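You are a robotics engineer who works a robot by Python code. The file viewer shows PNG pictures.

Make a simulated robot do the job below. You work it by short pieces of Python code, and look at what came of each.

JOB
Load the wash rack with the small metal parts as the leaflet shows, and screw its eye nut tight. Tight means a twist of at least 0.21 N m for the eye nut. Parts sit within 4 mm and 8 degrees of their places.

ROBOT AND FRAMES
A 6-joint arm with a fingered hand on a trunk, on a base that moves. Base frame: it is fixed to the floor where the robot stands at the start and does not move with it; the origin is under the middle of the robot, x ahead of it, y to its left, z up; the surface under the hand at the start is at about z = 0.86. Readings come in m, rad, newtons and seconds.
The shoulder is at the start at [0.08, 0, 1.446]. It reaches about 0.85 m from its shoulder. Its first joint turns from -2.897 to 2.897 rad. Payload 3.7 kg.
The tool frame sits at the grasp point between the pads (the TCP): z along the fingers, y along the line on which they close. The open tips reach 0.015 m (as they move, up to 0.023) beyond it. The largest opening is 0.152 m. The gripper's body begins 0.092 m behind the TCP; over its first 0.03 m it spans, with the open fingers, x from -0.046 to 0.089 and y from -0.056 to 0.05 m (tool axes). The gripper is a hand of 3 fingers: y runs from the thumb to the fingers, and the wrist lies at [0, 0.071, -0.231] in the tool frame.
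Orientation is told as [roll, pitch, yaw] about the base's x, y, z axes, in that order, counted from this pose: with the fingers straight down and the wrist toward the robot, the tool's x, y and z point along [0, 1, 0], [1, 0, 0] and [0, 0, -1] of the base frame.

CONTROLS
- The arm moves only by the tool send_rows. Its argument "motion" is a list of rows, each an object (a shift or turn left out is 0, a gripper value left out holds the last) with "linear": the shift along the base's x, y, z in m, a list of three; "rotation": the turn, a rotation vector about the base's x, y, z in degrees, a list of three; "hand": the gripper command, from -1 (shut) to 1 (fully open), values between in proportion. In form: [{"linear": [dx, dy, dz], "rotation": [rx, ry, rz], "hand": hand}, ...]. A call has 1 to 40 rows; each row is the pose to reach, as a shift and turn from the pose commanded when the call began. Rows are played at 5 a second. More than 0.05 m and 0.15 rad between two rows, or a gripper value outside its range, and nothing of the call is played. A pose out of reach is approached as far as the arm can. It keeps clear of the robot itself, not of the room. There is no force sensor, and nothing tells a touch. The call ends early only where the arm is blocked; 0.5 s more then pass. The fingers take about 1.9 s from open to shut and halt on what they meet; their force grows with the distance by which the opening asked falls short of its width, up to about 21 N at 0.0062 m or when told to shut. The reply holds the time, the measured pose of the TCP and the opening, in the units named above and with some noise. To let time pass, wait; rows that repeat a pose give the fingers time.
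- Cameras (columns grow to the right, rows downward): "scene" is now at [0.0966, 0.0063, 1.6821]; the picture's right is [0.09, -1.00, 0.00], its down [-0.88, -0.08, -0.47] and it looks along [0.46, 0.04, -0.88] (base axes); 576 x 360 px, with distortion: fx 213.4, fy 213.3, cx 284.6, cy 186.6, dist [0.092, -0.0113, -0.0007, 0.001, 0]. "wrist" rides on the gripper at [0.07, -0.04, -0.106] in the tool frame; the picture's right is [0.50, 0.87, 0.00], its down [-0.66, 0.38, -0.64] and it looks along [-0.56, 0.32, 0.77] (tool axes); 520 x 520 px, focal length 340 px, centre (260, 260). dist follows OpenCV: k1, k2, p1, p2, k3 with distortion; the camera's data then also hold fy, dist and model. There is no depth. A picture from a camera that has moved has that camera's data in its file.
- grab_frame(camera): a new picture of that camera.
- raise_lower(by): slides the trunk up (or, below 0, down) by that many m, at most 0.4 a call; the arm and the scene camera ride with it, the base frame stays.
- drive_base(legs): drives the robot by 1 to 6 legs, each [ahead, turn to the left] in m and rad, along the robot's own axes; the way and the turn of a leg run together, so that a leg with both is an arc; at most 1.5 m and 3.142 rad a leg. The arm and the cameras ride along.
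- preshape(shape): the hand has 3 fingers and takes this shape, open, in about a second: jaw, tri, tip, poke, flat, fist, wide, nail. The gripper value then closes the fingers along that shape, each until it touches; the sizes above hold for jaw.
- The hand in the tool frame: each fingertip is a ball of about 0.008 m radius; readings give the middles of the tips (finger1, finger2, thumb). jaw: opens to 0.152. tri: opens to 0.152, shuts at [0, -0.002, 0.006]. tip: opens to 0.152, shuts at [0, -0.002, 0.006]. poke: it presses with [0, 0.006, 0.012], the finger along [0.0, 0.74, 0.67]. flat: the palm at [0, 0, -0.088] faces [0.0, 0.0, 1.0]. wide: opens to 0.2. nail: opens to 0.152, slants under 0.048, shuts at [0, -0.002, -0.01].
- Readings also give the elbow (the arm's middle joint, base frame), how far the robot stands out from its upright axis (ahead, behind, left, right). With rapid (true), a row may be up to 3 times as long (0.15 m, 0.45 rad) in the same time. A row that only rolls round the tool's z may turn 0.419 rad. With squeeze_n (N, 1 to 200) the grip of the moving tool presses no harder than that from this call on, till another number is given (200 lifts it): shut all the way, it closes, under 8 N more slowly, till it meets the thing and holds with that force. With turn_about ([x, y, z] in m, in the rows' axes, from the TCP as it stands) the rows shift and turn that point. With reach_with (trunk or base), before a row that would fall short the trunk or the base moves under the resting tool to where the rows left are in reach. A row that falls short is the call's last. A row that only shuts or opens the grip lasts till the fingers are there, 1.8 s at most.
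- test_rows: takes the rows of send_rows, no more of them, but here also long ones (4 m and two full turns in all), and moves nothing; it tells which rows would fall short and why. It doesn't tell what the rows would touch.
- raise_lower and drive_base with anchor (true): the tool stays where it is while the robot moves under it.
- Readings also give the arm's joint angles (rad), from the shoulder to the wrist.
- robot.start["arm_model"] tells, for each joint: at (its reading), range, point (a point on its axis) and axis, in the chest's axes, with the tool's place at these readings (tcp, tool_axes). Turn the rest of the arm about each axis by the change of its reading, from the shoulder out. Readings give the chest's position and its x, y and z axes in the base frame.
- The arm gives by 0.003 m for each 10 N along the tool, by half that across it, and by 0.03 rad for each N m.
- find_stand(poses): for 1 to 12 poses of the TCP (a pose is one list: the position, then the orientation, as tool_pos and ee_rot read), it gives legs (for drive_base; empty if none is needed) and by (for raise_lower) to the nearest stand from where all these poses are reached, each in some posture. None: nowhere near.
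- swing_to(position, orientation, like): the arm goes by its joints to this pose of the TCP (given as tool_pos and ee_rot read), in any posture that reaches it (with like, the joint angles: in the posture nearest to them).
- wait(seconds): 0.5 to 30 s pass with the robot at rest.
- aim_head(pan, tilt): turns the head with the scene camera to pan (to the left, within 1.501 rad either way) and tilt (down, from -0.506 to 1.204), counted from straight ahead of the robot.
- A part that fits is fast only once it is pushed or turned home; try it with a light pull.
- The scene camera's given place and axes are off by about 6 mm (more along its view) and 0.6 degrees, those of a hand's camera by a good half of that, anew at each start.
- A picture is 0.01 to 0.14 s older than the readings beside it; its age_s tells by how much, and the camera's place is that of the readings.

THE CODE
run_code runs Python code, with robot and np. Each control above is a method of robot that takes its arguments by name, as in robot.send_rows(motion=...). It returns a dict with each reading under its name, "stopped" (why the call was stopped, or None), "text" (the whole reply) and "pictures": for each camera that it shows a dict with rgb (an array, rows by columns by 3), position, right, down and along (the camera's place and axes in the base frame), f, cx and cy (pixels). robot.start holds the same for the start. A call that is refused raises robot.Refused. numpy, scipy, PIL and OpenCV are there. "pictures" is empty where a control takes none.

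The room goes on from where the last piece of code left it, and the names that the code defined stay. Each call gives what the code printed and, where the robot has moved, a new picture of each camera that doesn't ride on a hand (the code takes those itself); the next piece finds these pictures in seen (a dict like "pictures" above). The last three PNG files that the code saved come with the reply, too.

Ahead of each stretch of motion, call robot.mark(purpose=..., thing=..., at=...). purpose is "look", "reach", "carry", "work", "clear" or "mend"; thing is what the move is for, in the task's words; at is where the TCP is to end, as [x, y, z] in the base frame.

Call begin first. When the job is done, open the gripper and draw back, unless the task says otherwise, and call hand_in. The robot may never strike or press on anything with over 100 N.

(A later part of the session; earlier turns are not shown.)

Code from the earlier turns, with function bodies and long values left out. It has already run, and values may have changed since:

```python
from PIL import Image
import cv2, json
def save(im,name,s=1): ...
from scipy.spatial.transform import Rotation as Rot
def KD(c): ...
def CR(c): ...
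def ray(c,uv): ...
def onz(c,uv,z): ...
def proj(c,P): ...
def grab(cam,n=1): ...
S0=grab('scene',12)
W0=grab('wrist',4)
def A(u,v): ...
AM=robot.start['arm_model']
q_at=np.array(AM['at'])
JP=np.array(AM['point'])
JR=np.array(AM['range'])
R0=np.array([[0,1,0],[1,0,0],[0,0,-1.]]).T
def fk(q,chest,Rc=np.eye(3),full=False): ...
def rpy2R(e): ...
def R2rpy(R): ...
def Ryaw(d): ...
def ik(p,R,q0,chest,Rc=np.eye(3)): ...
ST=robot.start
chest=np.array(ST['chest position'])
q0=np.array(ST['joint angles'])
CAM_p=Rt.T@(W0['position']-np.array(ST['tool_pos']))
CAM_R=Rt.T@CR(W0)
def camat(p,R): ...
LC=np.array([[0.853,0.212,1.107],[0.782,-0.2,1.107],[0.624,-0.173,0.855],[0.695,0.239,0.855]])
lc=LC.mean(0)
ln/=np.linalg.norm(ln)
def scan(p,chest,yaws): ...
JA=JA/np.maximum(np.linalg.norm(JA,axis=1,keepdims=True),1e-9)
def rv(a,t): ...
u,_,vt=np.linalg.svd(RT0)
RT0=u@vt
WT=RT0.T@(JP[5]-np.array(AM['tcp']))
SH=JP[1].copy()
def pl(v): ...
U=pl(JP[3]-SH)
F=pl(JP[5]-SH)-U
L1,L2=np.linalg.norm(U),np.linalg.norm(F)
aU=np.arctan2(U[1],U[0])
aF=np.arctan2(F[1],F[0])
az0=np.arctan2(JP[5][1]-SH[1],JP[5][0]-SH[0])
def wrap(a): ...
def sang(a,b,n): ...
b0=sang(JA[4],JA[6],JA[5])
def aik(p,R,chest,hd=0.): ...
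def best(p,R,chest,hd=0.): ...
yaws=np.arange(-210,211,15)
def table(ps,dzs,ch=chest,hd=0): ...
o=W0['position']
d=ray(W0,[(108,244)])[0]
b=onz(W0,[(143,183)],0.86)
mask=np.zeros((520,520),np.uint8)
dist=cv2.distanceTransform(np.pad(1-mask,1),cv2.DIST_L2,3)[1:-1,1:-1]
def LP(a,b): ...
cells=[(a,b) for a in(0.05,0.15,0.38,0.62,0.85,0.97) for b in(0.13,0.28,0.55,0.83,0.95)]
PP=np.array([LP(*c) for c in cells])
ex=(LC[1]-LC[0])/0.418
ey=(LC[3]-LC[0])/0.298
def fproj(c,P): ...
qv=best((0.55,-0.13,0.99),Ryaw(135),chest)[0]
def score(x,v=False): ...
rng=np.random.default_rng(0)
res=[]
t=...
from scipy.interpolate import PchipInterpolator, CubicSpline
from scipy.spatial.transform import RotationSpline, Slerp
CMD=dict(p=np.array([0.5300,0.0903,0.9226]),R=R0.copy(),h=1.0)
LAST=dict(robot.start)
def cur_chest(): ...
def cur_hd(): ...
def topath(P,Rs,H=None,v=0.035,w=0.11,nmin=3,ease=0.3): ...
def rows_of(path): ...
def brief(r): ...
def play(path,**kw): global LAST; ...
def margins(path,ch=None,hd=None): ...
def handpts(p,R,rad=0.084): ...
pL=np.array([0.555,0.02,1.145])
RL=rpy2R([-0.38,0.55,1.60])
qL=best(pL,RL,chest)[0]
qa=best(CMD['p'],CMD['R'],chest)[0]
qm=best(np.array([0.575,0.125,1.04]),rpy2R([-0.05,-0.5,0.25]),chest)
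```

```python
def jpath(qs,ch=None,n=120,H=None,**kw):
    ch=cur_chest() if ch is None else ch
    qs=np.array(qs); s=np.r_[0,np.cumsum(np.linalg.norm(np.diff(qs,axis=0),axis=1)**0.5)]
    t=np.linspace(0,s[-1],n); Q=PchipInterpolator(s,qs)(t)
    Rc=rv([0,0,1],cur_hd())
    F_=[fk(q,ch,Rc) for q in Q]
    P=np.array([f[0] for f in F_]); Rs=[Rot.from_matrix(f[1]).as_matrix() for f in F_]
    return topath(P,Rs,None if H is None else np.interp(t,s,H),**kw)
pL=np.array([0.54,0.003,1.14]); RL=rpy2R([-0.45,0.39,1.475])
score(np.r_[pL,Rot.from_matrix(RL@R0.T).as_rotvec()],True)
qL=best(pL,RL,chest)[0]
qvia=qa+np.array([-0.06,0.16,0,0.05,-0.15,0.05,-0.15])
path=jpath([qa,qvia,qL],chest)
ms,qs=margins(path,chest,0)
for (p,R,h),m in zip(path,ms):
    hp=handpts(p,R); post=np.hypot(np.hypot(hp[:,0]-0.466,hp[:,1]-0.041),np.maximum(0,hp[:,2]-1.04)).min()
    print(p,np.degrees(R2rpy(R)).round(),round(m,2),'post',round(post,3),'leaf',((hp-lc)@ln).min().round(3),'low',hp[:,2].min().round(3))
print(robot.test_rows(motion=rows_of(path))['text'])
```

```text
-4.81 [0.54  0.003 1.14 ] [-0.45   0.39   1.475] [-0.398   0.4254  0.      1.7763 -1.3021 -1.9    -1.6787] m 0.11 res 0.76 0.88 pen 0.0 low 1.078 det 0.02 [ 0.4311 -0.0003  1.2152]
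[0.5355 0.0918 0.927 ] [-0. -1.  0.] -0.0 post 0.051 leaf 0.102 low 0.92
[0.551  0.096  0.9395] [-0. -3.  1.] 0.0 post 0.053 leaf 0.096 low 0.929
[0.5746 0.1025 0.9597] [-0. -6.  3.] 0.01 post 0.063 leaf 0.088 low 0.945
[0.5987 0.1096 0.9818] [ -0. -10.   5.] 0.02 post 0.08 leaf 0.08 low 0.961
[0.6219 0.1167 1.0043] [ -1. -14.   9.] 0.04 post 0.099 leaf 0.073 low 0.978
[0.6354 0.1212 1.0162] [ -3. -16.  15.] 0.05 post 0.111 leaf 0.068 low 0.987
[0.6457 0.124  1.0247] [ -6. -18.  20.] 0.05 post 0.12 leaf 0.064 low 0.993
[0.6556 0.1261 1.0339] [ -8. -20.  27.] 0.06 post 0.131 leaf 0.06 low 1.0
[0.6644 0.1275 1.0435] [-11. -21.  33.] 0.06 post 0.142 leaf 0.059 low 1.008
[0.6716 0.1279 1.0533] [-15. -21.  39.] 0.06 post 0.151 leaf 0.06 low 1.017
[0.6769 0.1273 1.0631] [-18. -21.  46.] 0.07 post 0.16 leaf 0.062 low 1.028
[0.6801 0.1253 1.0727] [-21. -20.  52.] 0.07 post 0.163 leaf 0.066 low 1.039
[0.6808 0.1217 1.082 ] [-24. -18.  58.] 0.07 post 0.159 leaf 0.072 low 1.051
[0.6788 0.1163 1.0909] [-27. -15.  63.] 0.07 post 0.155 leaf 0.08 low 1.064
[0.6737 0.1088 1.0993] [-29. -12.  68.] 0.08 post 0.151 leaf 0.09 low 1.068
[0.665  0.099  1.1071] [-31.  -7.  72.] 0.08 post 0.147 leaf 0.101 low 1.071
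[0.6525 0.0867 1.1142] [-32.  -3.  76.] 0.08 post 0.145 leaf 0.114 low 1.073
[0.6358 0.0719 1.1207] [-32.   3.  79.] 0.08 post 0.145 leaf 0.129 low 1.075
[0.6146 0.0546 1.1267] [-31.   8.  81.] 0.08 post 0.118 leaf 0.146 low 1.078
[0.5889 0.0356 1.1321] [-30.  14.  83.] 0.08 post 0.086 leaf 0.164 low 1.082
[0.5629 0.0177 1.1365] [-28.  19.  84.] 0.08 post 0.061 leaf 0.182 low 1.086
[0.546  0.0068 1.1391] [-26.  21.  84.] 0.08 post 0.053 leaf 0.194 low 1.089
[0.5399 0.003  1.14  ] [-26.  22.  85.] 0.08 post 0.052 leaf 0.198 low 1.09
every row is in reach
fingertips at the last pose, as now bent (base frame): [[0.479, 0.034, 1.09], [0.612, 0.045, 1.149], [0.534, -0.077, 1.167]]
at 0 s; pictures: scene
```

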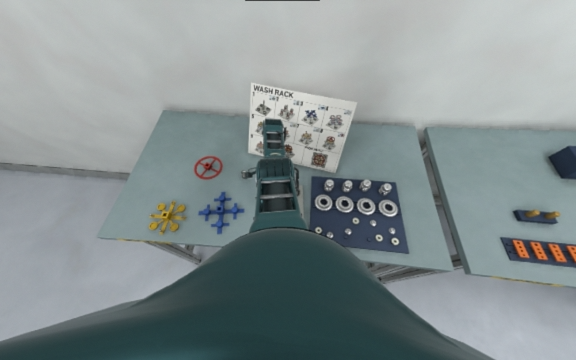

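```python
robot.mark(purpose='look',thing='the leaflet',at=pL.tolist())
r=play(path)
W1=grab('wrist',8); S1=grab('scene',12)
save(W1['rgb'],'a.png',2)
def rectleaf(c,s=3000,LCc=None):
    L=LC if LCc is None else LCc
    w,h=int(0.418*s),int(0.298*s)
    a,b=np.meshgrid(np.linspace(-.04,1.04,w),np.linspace(-.04,1.04,h))
    P=L[0]+a[...,None]*(L[1]-L[0])+b[...,None]*(L[3]-L[0])
    uv=fproj(c,P.reshape(-1,3)).reshape(h,w,2).astype(np.float32)
    return np.clip(cv2.remap(c['rgb'].astype(np.float32),uv[...,0],uv[...,1],cv2.INTER_CUBIC),0,255)
save(rectleaf(W1,3800),'b.png')
save(S1['rgb'][70:280,90:430],'c.png',4)
```

```text
t=5.1 stop=None pos=[0.5388, 0.0035, 1.1418] rot=[-26.0, 22.2, 84.6] w=0.1518 q=[-0.396, 0.469, 0.0, 1.833, -1.332, -1.922, -1.78] chest=[0.0009, -0.0007, 1.4454] err_mm [-1.1  0.5  1.8]
at 5 s; pictures: scene, a.png, b.png, c.png
```

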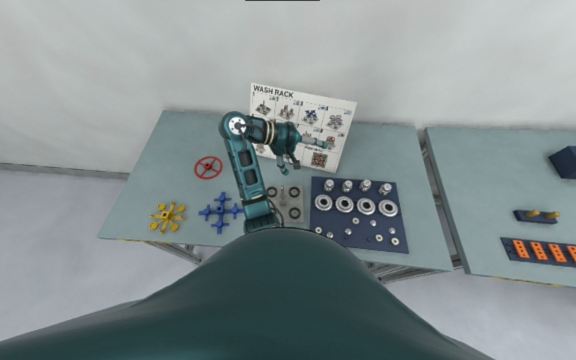

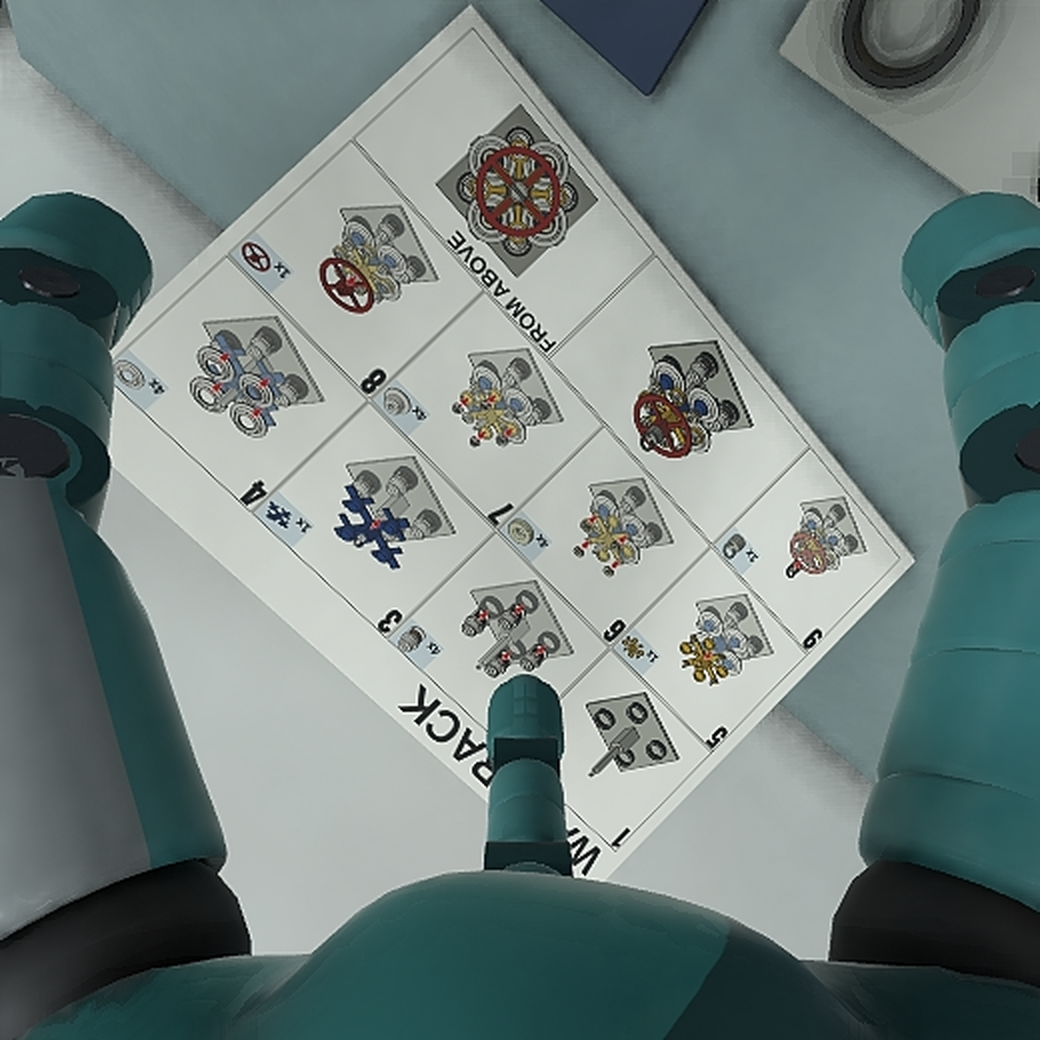

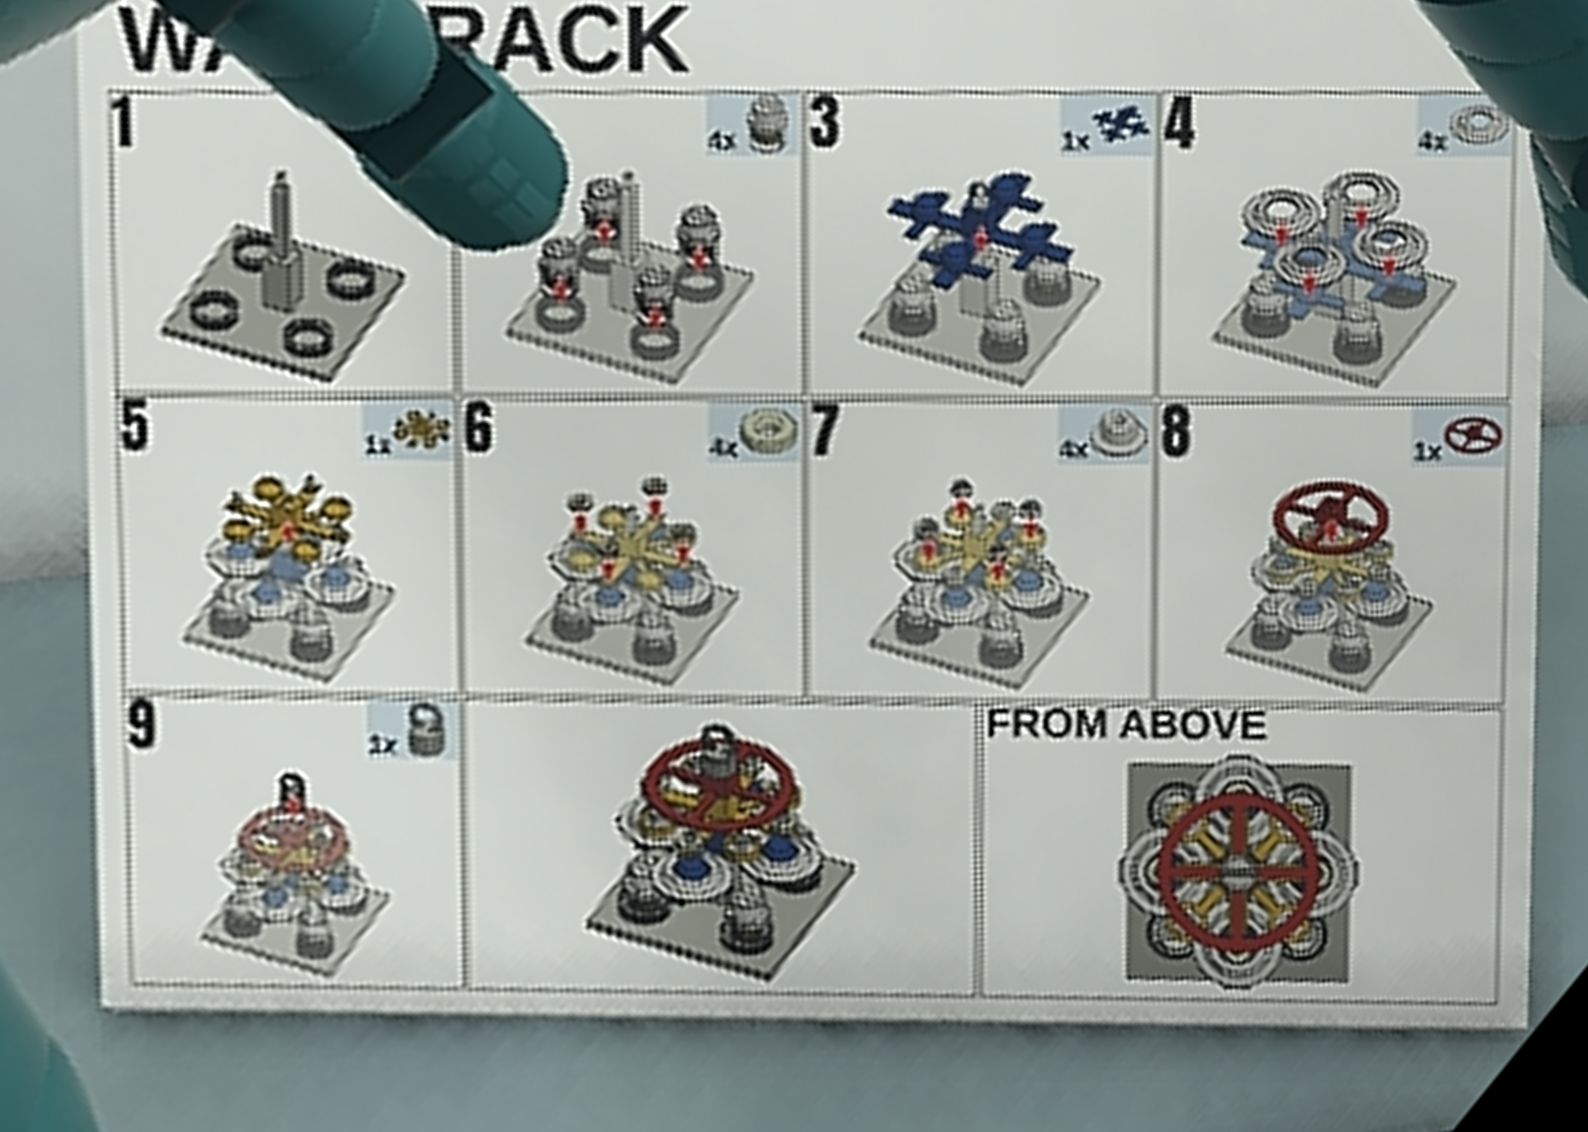

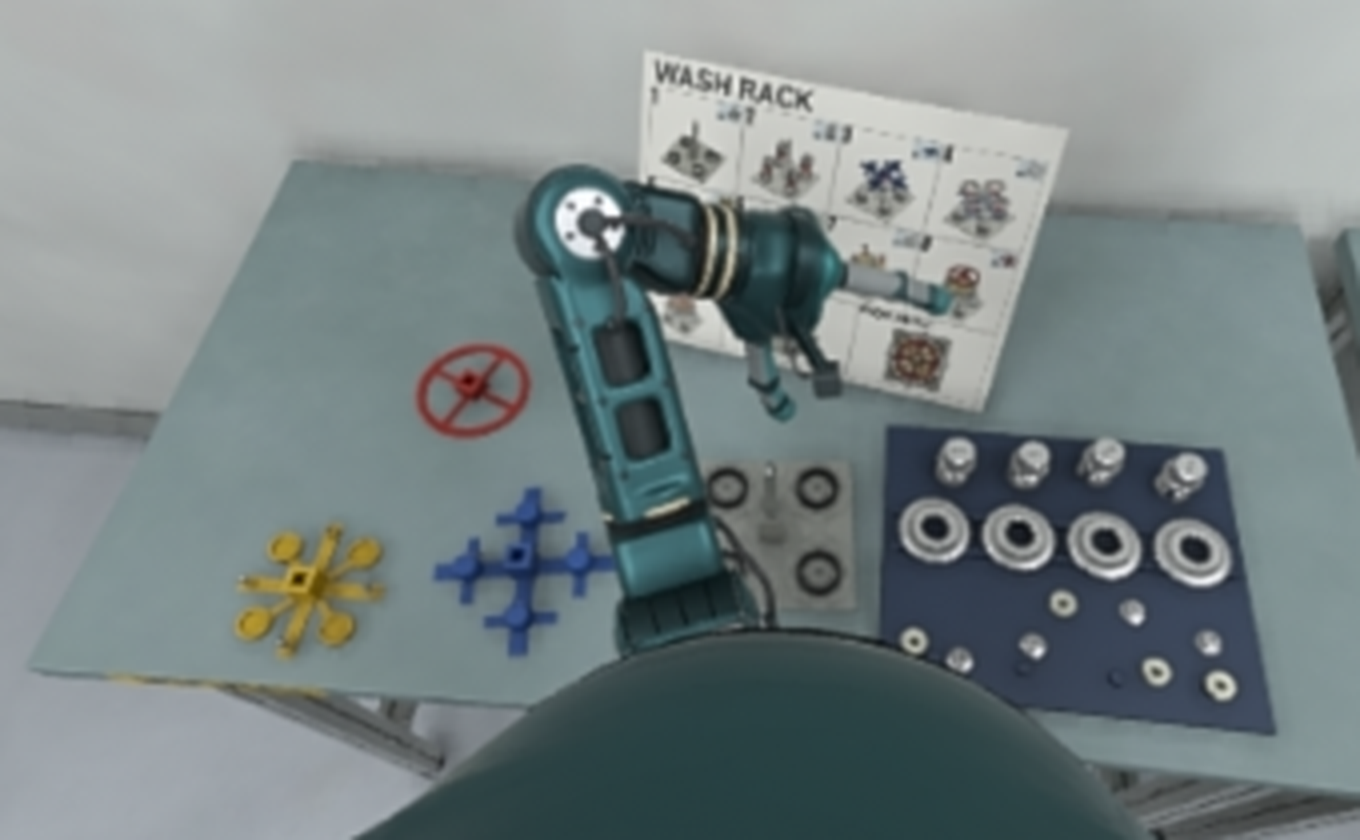

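```python
big=rectleaf(W1,9500); big=cv2.GaussianBlur(big,(0,0),2.5)
k=2.5
def cr(x0,y0,x1,y1): return big[int(y0*k):int(y1*k),int(x0*k):int(x1*k)]
save(np.vstack([cr(460,90,1160,400),cr(460,400,1160,700)]),'a.png',0.9)
save(np.hstack([cr(560,700,880,1000),cr(1080,700,1400,1000)]),'b.png')
save(np.hstack([cr(1160,90,1510,700),cr(115,400,465,1010)]),'c.png',0.9)
ps=[robot.grab_frame(camera='wrist') for _ in range(4)]
for r in ps: print(r['pictures']['wrist']['position'],r['pictures']['wrist']['along'],r['taken'])
print(ps[0]['text'])
```

```text
[ 0.4295 -0.0003  1.2167] [ 0.8444  0.05   -0.5335] 
[ 0.4295 -0.0003  1.2167] [ 0.8444  0.05   -0.5335] 
[ 0.4295 -0.0003  1.2167] [ 0.8444  0.05   -0.5335] 
[ 0.4295 -0.0003  1.2167] [ 0.8444  0.05   -0.5335] 
taken
at 5 s; pictures: a.png, b.png, c.png
```

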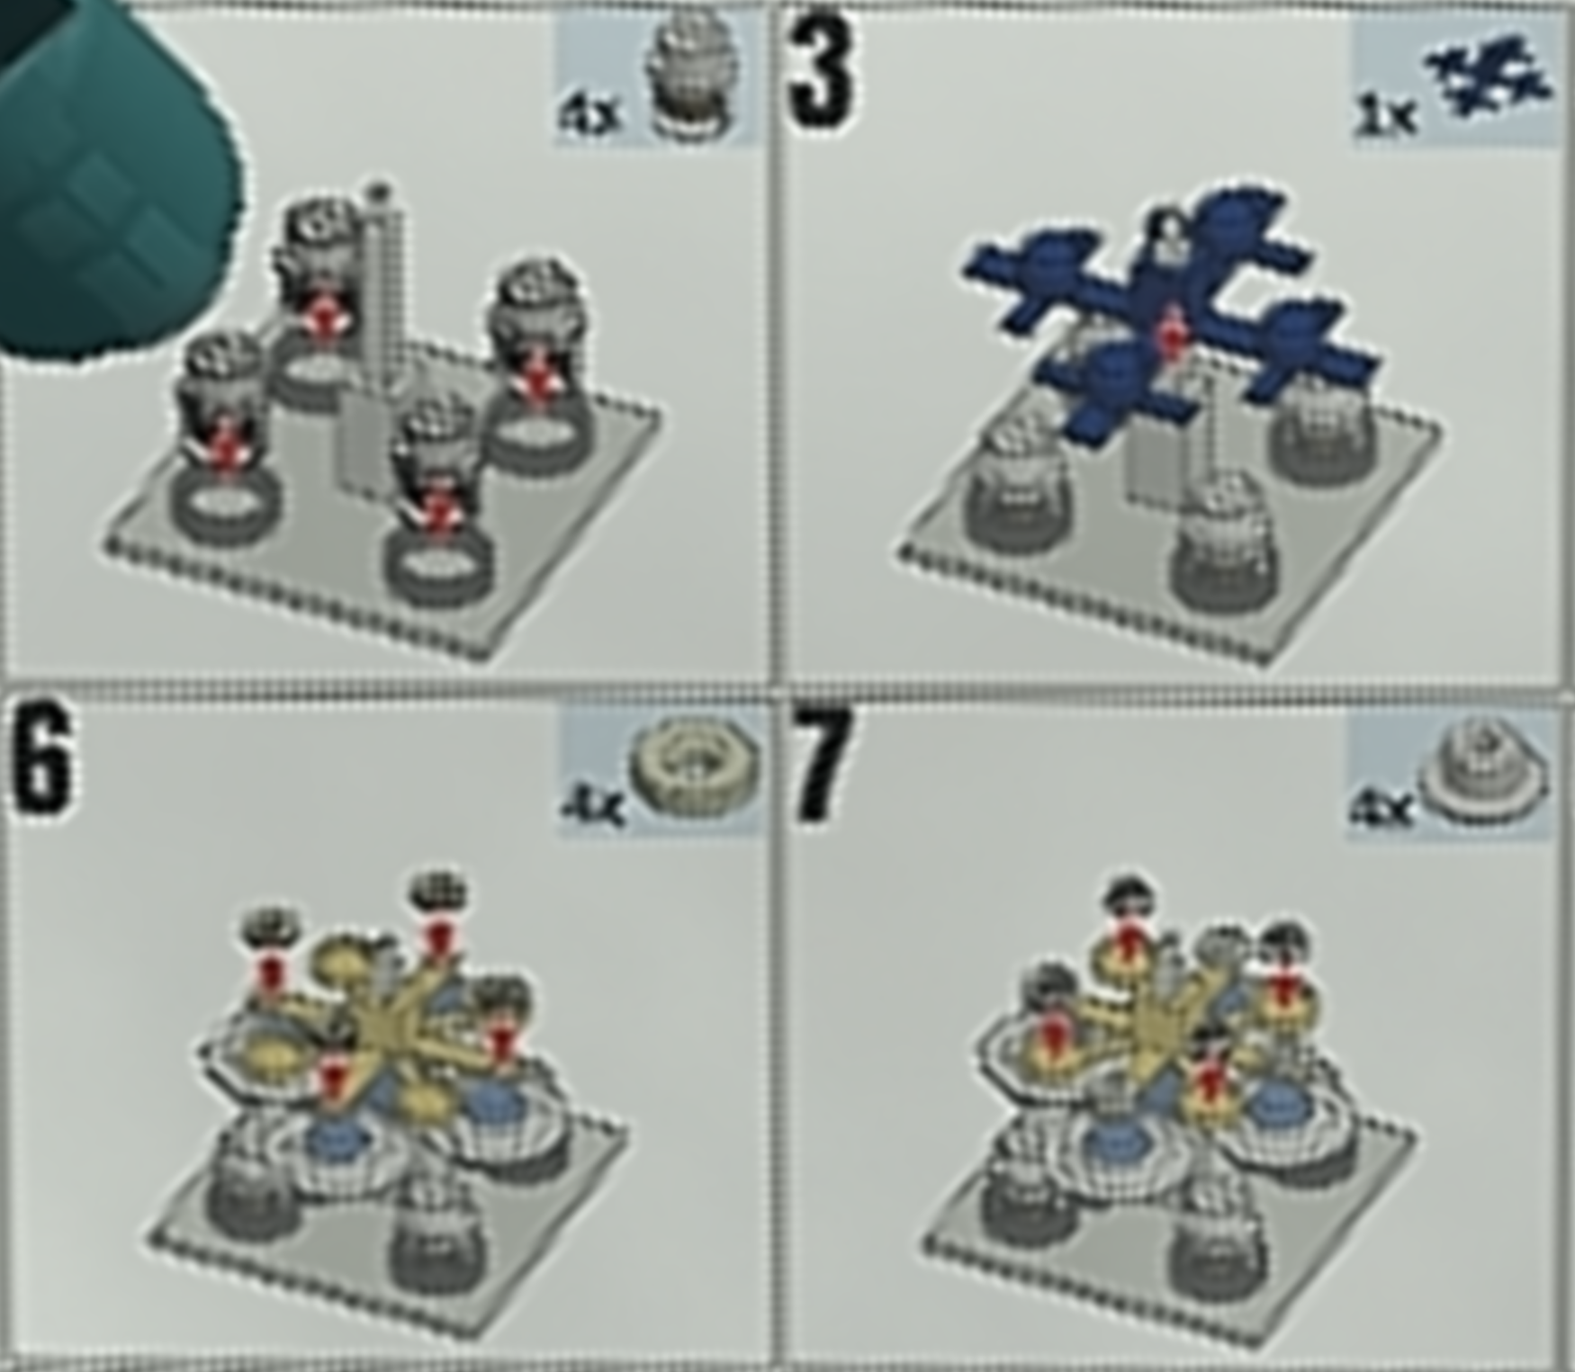

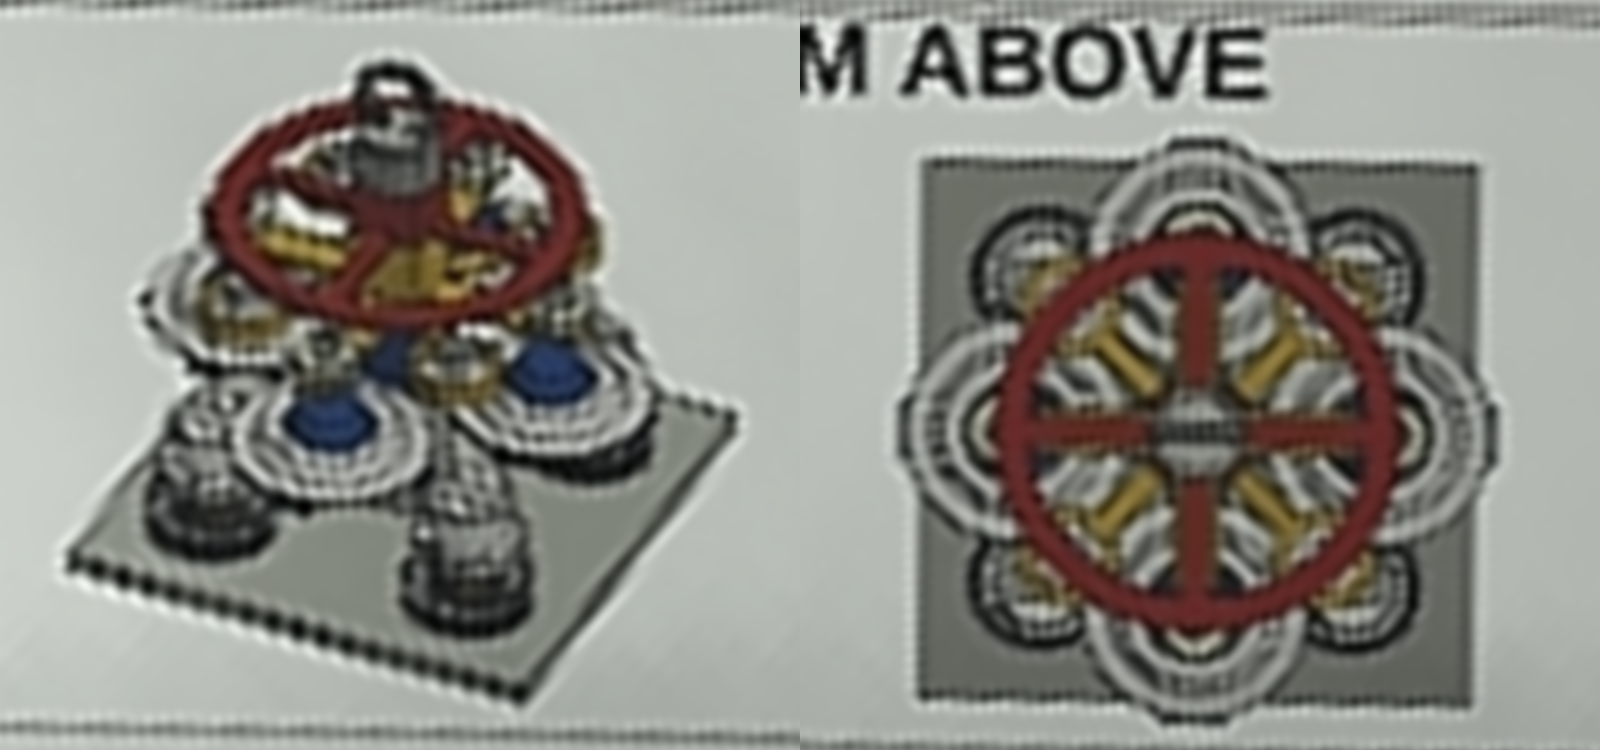

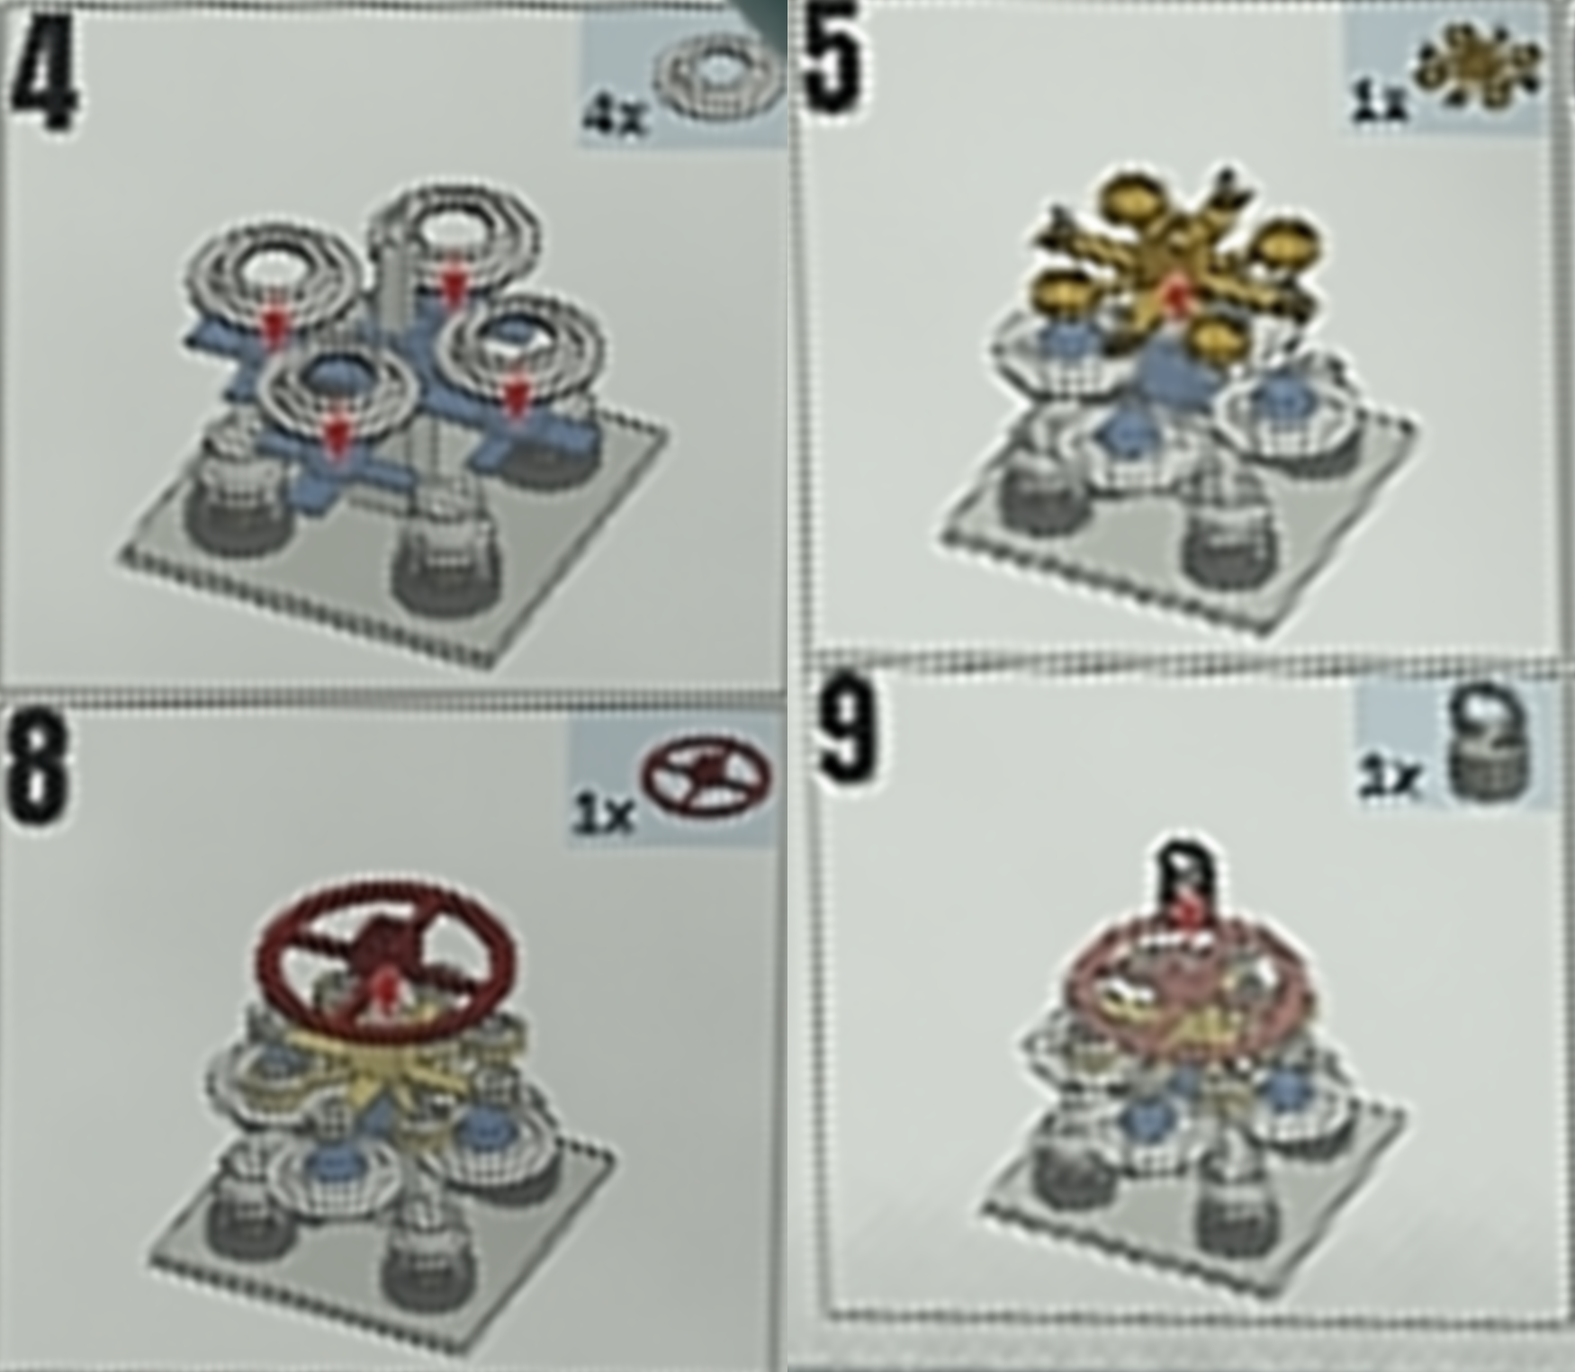

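```python
def tri(obs):
    A_=np.zeros((3,3)); b=np.zeros(3); L=[]
    for c,uv in obs:
        d=ray(c,[uv])[0]; M=np.eye(3)-np.outer(d,d); A_+=M; b+=M@c['position']; L.append((M,c['position']))
    x=np.linalg.solve(A_,b); return x,[round(np.linalg.norm(M@(x-o))*1e3,1) for M,o in L]
def B(u,v): return (300+(u+.5)/10-.5,165+(v+.5)/10-.5)
print('valve1 top',tri([(S0,B(303,178)),(W0,(149,439))]))
print('plate corner',tri([(W0,(212,324)),(W1,(389.5,24.5))]))
print('ring',tri([(W0,(174.5,288)),(W1,(456,13))]))
print('mat corner',tri([(S0,B(120,115)),(W1,(325,47))]))
print('post top',ray(S1,[A(770,466)]),onz(S1,[A(770,466)],1.0),onz(S1,[A(773,533)],0.86))
for uv in [(303,178),(487,187),(673,178),(877,217)]: print(onz(S0,B(*uv),0.905))
for uv in [(238,372),(448,388),(663,408),(886,428)]: print('disc',onz(S0,B(*uv),0.87))
for uv in [(727,487),(817,488),(819,572)]: print('ring',onz(S1,A(*uv),0.87))
save(W0['rgb'][320:490,60:230],'a.png',6)
save(S1['rgb'][175:235,255:315],'b.png',14)
```

```text
valve1 top (array([ 0.5503, -0.141 ,  0.9045]), [np.float64(7.1), np.float64(7.1)])
plate corner (array([ 0.5589, -0.033 ,  0.8633]), [np.float64(0.5), np.float64(0.5)])
ring (array([0.5187, 0.004 , 0.878 ]), [np.float64(1.1), np.float64(1.1)])
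mat corner (array([ 0.6305, -0.0773,  0.8092]), [np.float64(7.7), np.float64(7.7)])
post top [[ 0.4653  0.0553 -0.8834]] [0.4559 0.0487 1.    ] [0.451  0.0465 0.86  ]
[ 0.5419 -0.1402  0.905 ]
[ 0.5445 -0.2148  0.905 ]
[ 0.5556 -0.2895  0.905 ]
[ 0.5447 -0.3677  0.905 ]
disc [ 0.4674 -0.1198  0.87  ]
disc [ 0.4684 -0.2048  0.87  ]
disc [ 0.468  -0.2899  0.87  ]
disc [ 0.4679 -0.3757  0.87  ]
ring [0.495  0.0999 0.87  ]
ring [0.5027 0.0046 0.87  ]
ring [ 0.4084 -0.0043  0.87  ]
at 5 s; pictures: a.png, b.png
```

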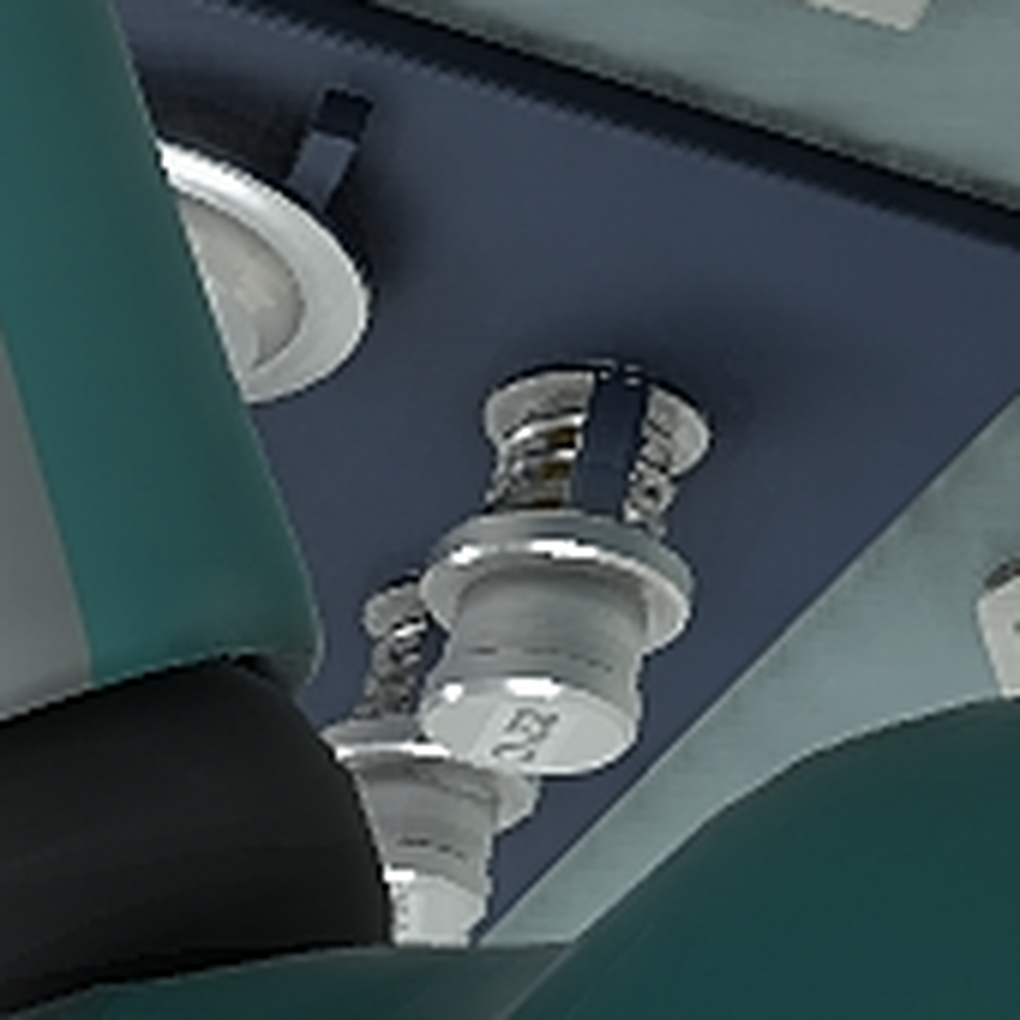

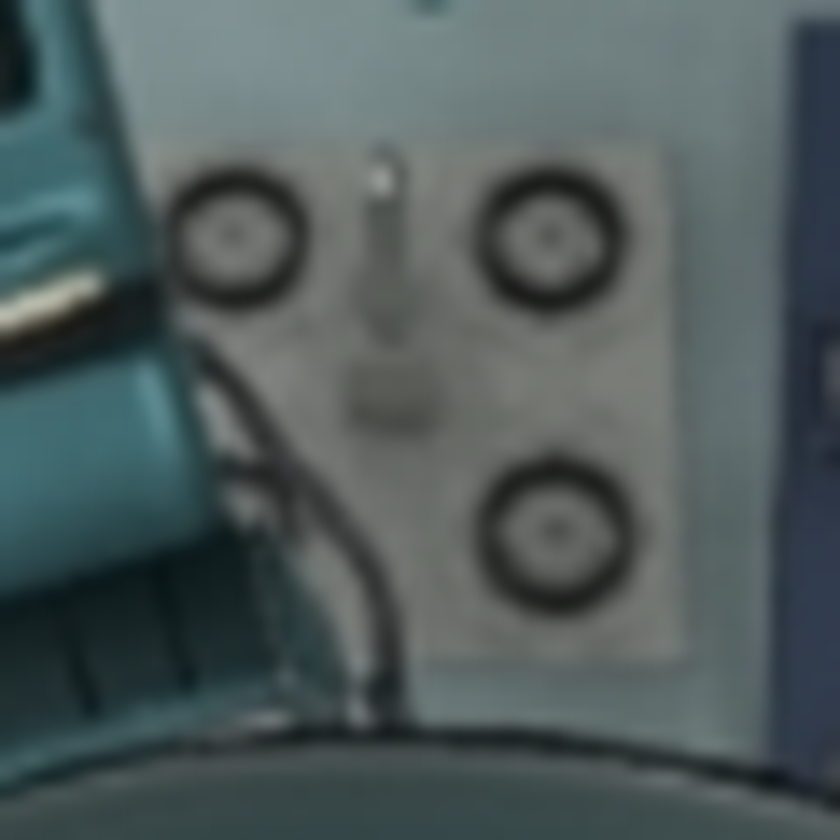

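```python
def spath(wps,n=150,**kw):
    "smooth path from the commanded pose through waypoints (p,R,h)"
    W=[(CMD['p'],CMD['R'],CMD['h'])]+list(wps)
    P=np.array([w[0] for w in W],float); Rr=Rot.from_matrix(np.array([w[1] for w in W])); H=np.array([w[2] for w in W],float)
    d=np.linalg.norm(np.diff(P,axis=0),axis=1)+0.1*(Rr[1:]*Rr[:-1].inv()).magnitude()+1e-4
    s=np.r_[0,np.cumsum(d**0.8)]; t=np.linspace(0,s[-1],n)
    Pi=PchipInterpolator(s,P)(t)
    ref=Rr[len(W)//2]; Vi=PchipInterpolator(s,(Rr*ref.inv()).as_rotvec())(t)
    return topath(Pi,(Rot.from_rotvec(Vi)*ref).as_matrix(),np.interp(t,s,H),**kw)
def hw(w): return 2*w/0.152-1
def check(path,test=True):
    ms,qs=margins(path)
    print('rows',len(path),'min margin',ms.min().round(2),'max dq',np.nanmax(np.abs(np.diff(qs,axis=0))).round(2) if len(path)>1 else 0)
    if test: print(robot.test_rows(motion=rows_of(path[:40]))['text'].split('\n')[0])
    return ms.min()
VIEWS={'W0':(W0,robot.start),'W1':(W1,LAST)}
def shot(name,n=4,s=2,fn='a.png'):
    c=grab('wrist',n); VIEWS[name]=(c,dict(LAST)); c['cmd']=dict(CMD)
    if fn: save(c['rgb'],fn,s)
    return c
pA=np.array([0.555,-0.135,1.01])
path=spath([(pA,Ryaw(120),hw(0.125))])
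if check(path)>0.03:
    robot.mark(purpose='reach',thing='first valve (small metal part)',at=[0.558,-0.14,0.905])
    r=play(path); print(r['fingertips'])
    W2=shot('W2'); S2=grab('scene',8); save(S2['rgb'][70:280,90:430],'b.png',4)
```

```text
rows 10 min margin 0.09 max dq 0.12
every row is in reach
t=7.6 stop=None pos=[0.5542, -0.1363, 1.0097] rot=[-0.1, -0.1, 119.9] w=0.1193 q=[0.168, 0.492, 0.0, 1.51, -0.52, -1.52, -2.361] chest=[0.0008, -0.0006, 1.4454] err_mm [-0.8 -1.3 -0.3]
[[0.0581, 0.0342, 0.0059], [-0.0596, 0.0339, 0.0058], [0.0, -0.0685, 0.0062]]
at 8 s; pictures: scene, a.png, b.png
```

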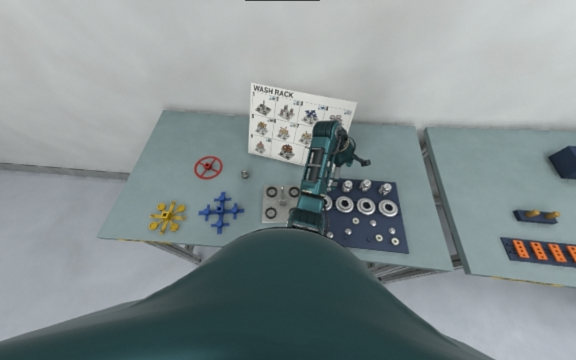

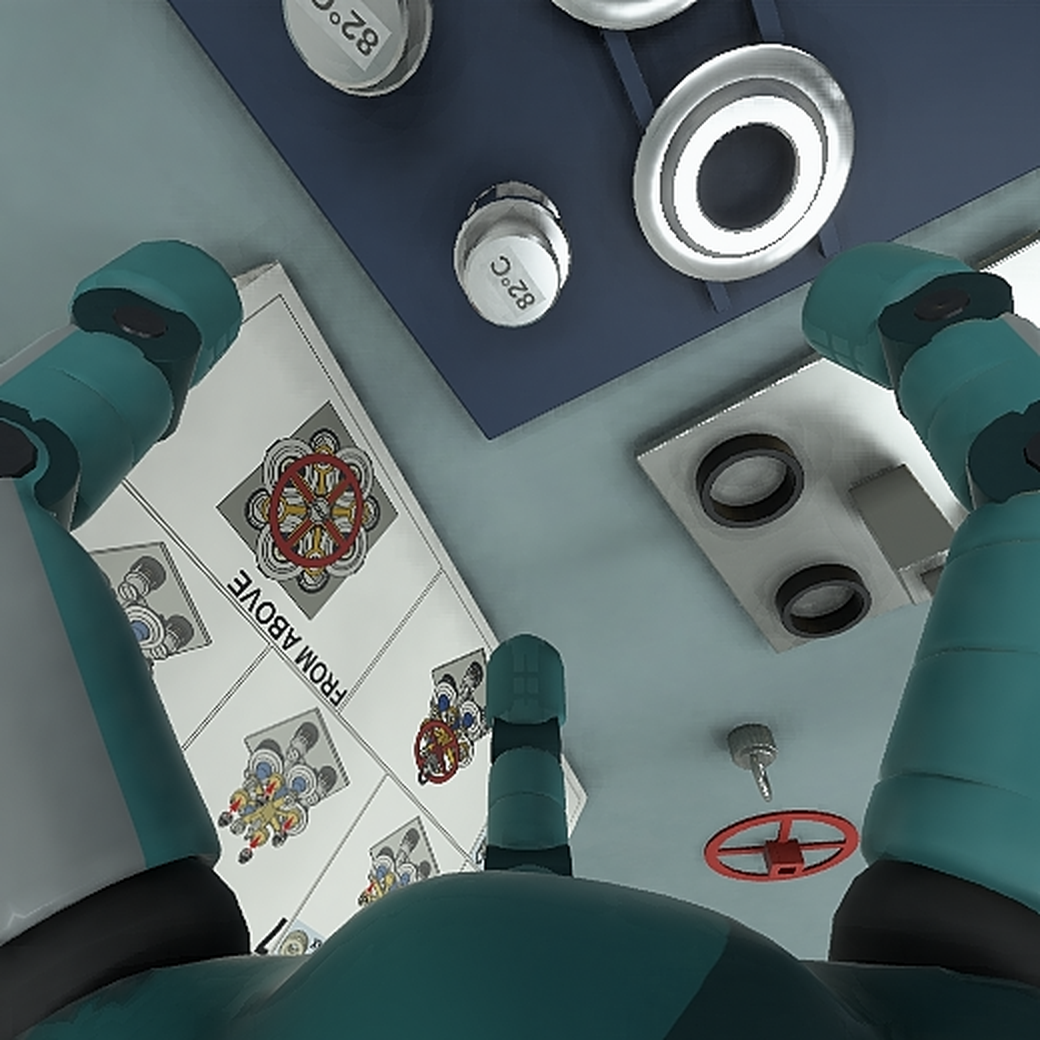

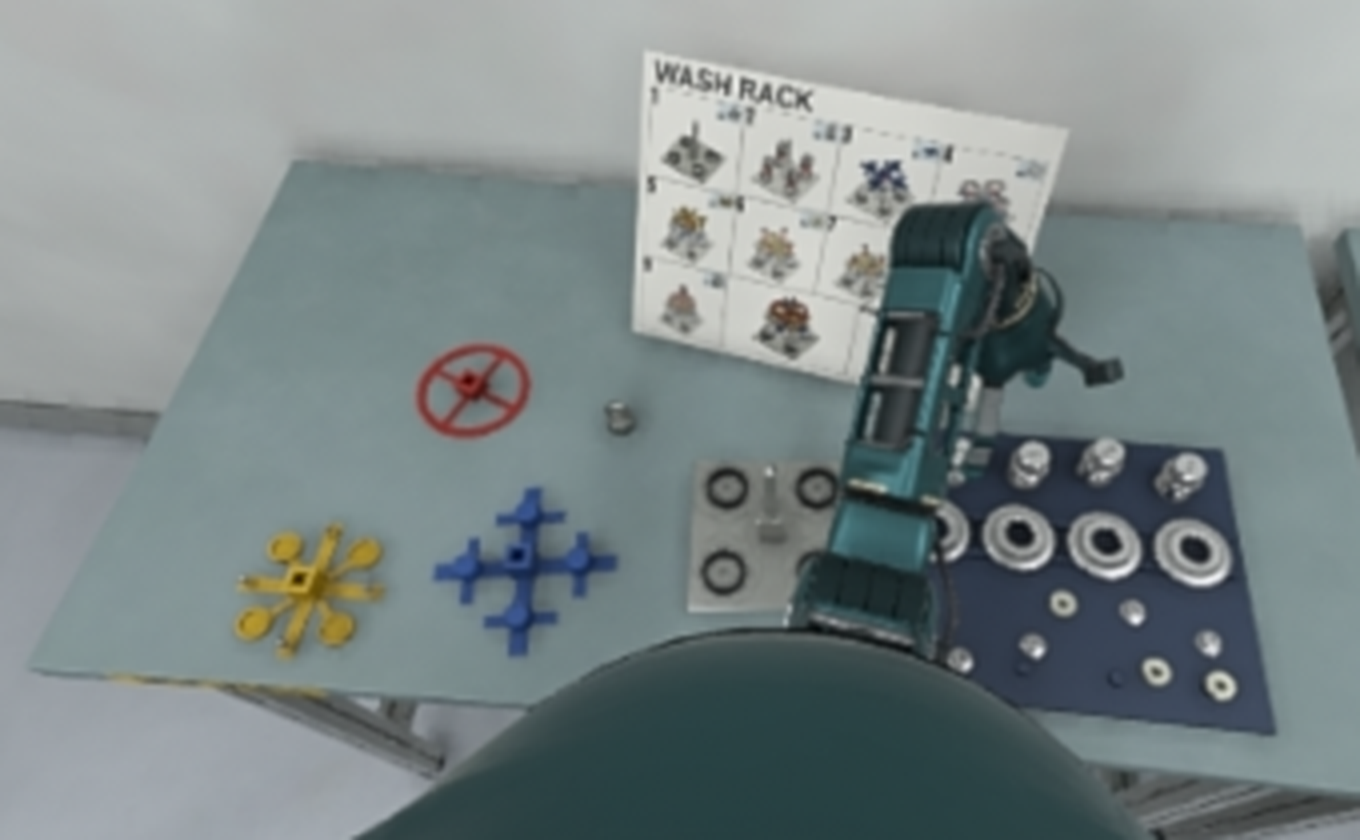

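```python
for n,(c,r) in VIEWS.items():
    Rt=rpy2R(r['ee_rot']); pt=np.array(r['tool_pos'])
    pf,Rf=fk(np.array(r['joint angles']),np.array(r['chest position']))
    print(n,Rt.T@(c['position']-pt),np.degrees(Rot.from_matrix((Rt.T@CR(c))@CAM_R.T).as_rotvec()).round(2),'| fk',Rf.T@(c['position']-pf),np.degrees(Rot.from_matrix((Rf.T@CR(c))@CAM_R.T).as_rotvec()).round(2),c['f'])
from PIL import ImageDraw
def zoom(c,cx,cy,half=30,size=500,pts=(),curves=(),gamma=1.0,grid=True):
    s=size/(2*half); x0,y0=cx-half,cy-half
    M=np.array([[s,0,-x0*s],[0,s,-y0*s]])
    im=cv2.warpAffine(c['rgb'].astype(np.float32),M,(size,size),flags=cv2.INTER_CUBIC)
    im=255*(np.clip(im,0,255)/255)**gamma
    I=Image.fromarray(im.astype(np.uint8)); d=ImageDraw.Draw(I)
    st=5 if half<=20 else 10 if half<=60 else 20 if half<=130 else 50
    if grid:
      for x in range(int(np.ceil(x0/st))*st,int(x0+2*half)+1,st):
        d.line([((x-x0)*s,0),((x-x0)*s,8)],fill=(255,0,255)); d.text(((x-x0)*s+2,8),str(x),fill=(255,0,255))
      for y in range(int(np.ceil(y0/st))*st,int(y0+2*half)+1,st):
        d.line([(0,(y-y0)*s),(8,(y-y0)*s)],fill=(255,0,255)); d.text((10,(y-y0)*s-5),str(y),fill=(255,0,255))
    cols=[(255,0,0),(0,255,0),(0,200,255),(255,255,0),(255,0,255),(255,128,0)]
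    for i,cv in enumerate(curves):
        for u,v in (np.array(cv).reshape(-1,2)-[x0,y0])*s: d.ellipse([u-.8,v-.8,u+.8,v+.8],fill=cols[i%6])
    for u,v in pts:
        u,v=(u-x0)*s,(v-y0)*s; d.line([(u-6,v),(u+6,v)],fill=(255,0,0)); d.line([(u,v-6),(u,v+6)],fill=(255,0,0))
    return np.array(I)
def tile(ims,n=3):
    ims=list(ims)
    while len(ims)%n: ims.append(np.zeros_like(ims[0]))
    return np.vstack([np.hstack(ims[i:i+n]) for i in range(0,len(ims),n)])
save(tile([zoom(W2,256,128,45,750),zoom(W2,372,82,70,750),zoom(W2,400,260,85,750),zoom(W2,385,400,50,750)],2),'a.png')
```

```text
W0 [ 0.0693 -0.0413 -0.105 ] [-0. -0.  0.] | fk [ 0.0697 -0.0408 -0.1056] [ 0.23  0.06 -0.02] 340.3
W1 [ 0.0695 -0.0413 -0.105 ] [ 0.17  0.17 -0.01] | fk [ 0.07   -0.041  -0.1072] [ 0.19  0.09 -0.02] 340.3
W2 [ 0.0703 -0.039  -0.1052] [ 0.3   0.08 -0.11] | fk [ 0.0704 -0.0393 -0.1067] [ 0.25  0.1  -0.22] 340.3
at 8 s; pictures: a.png
```

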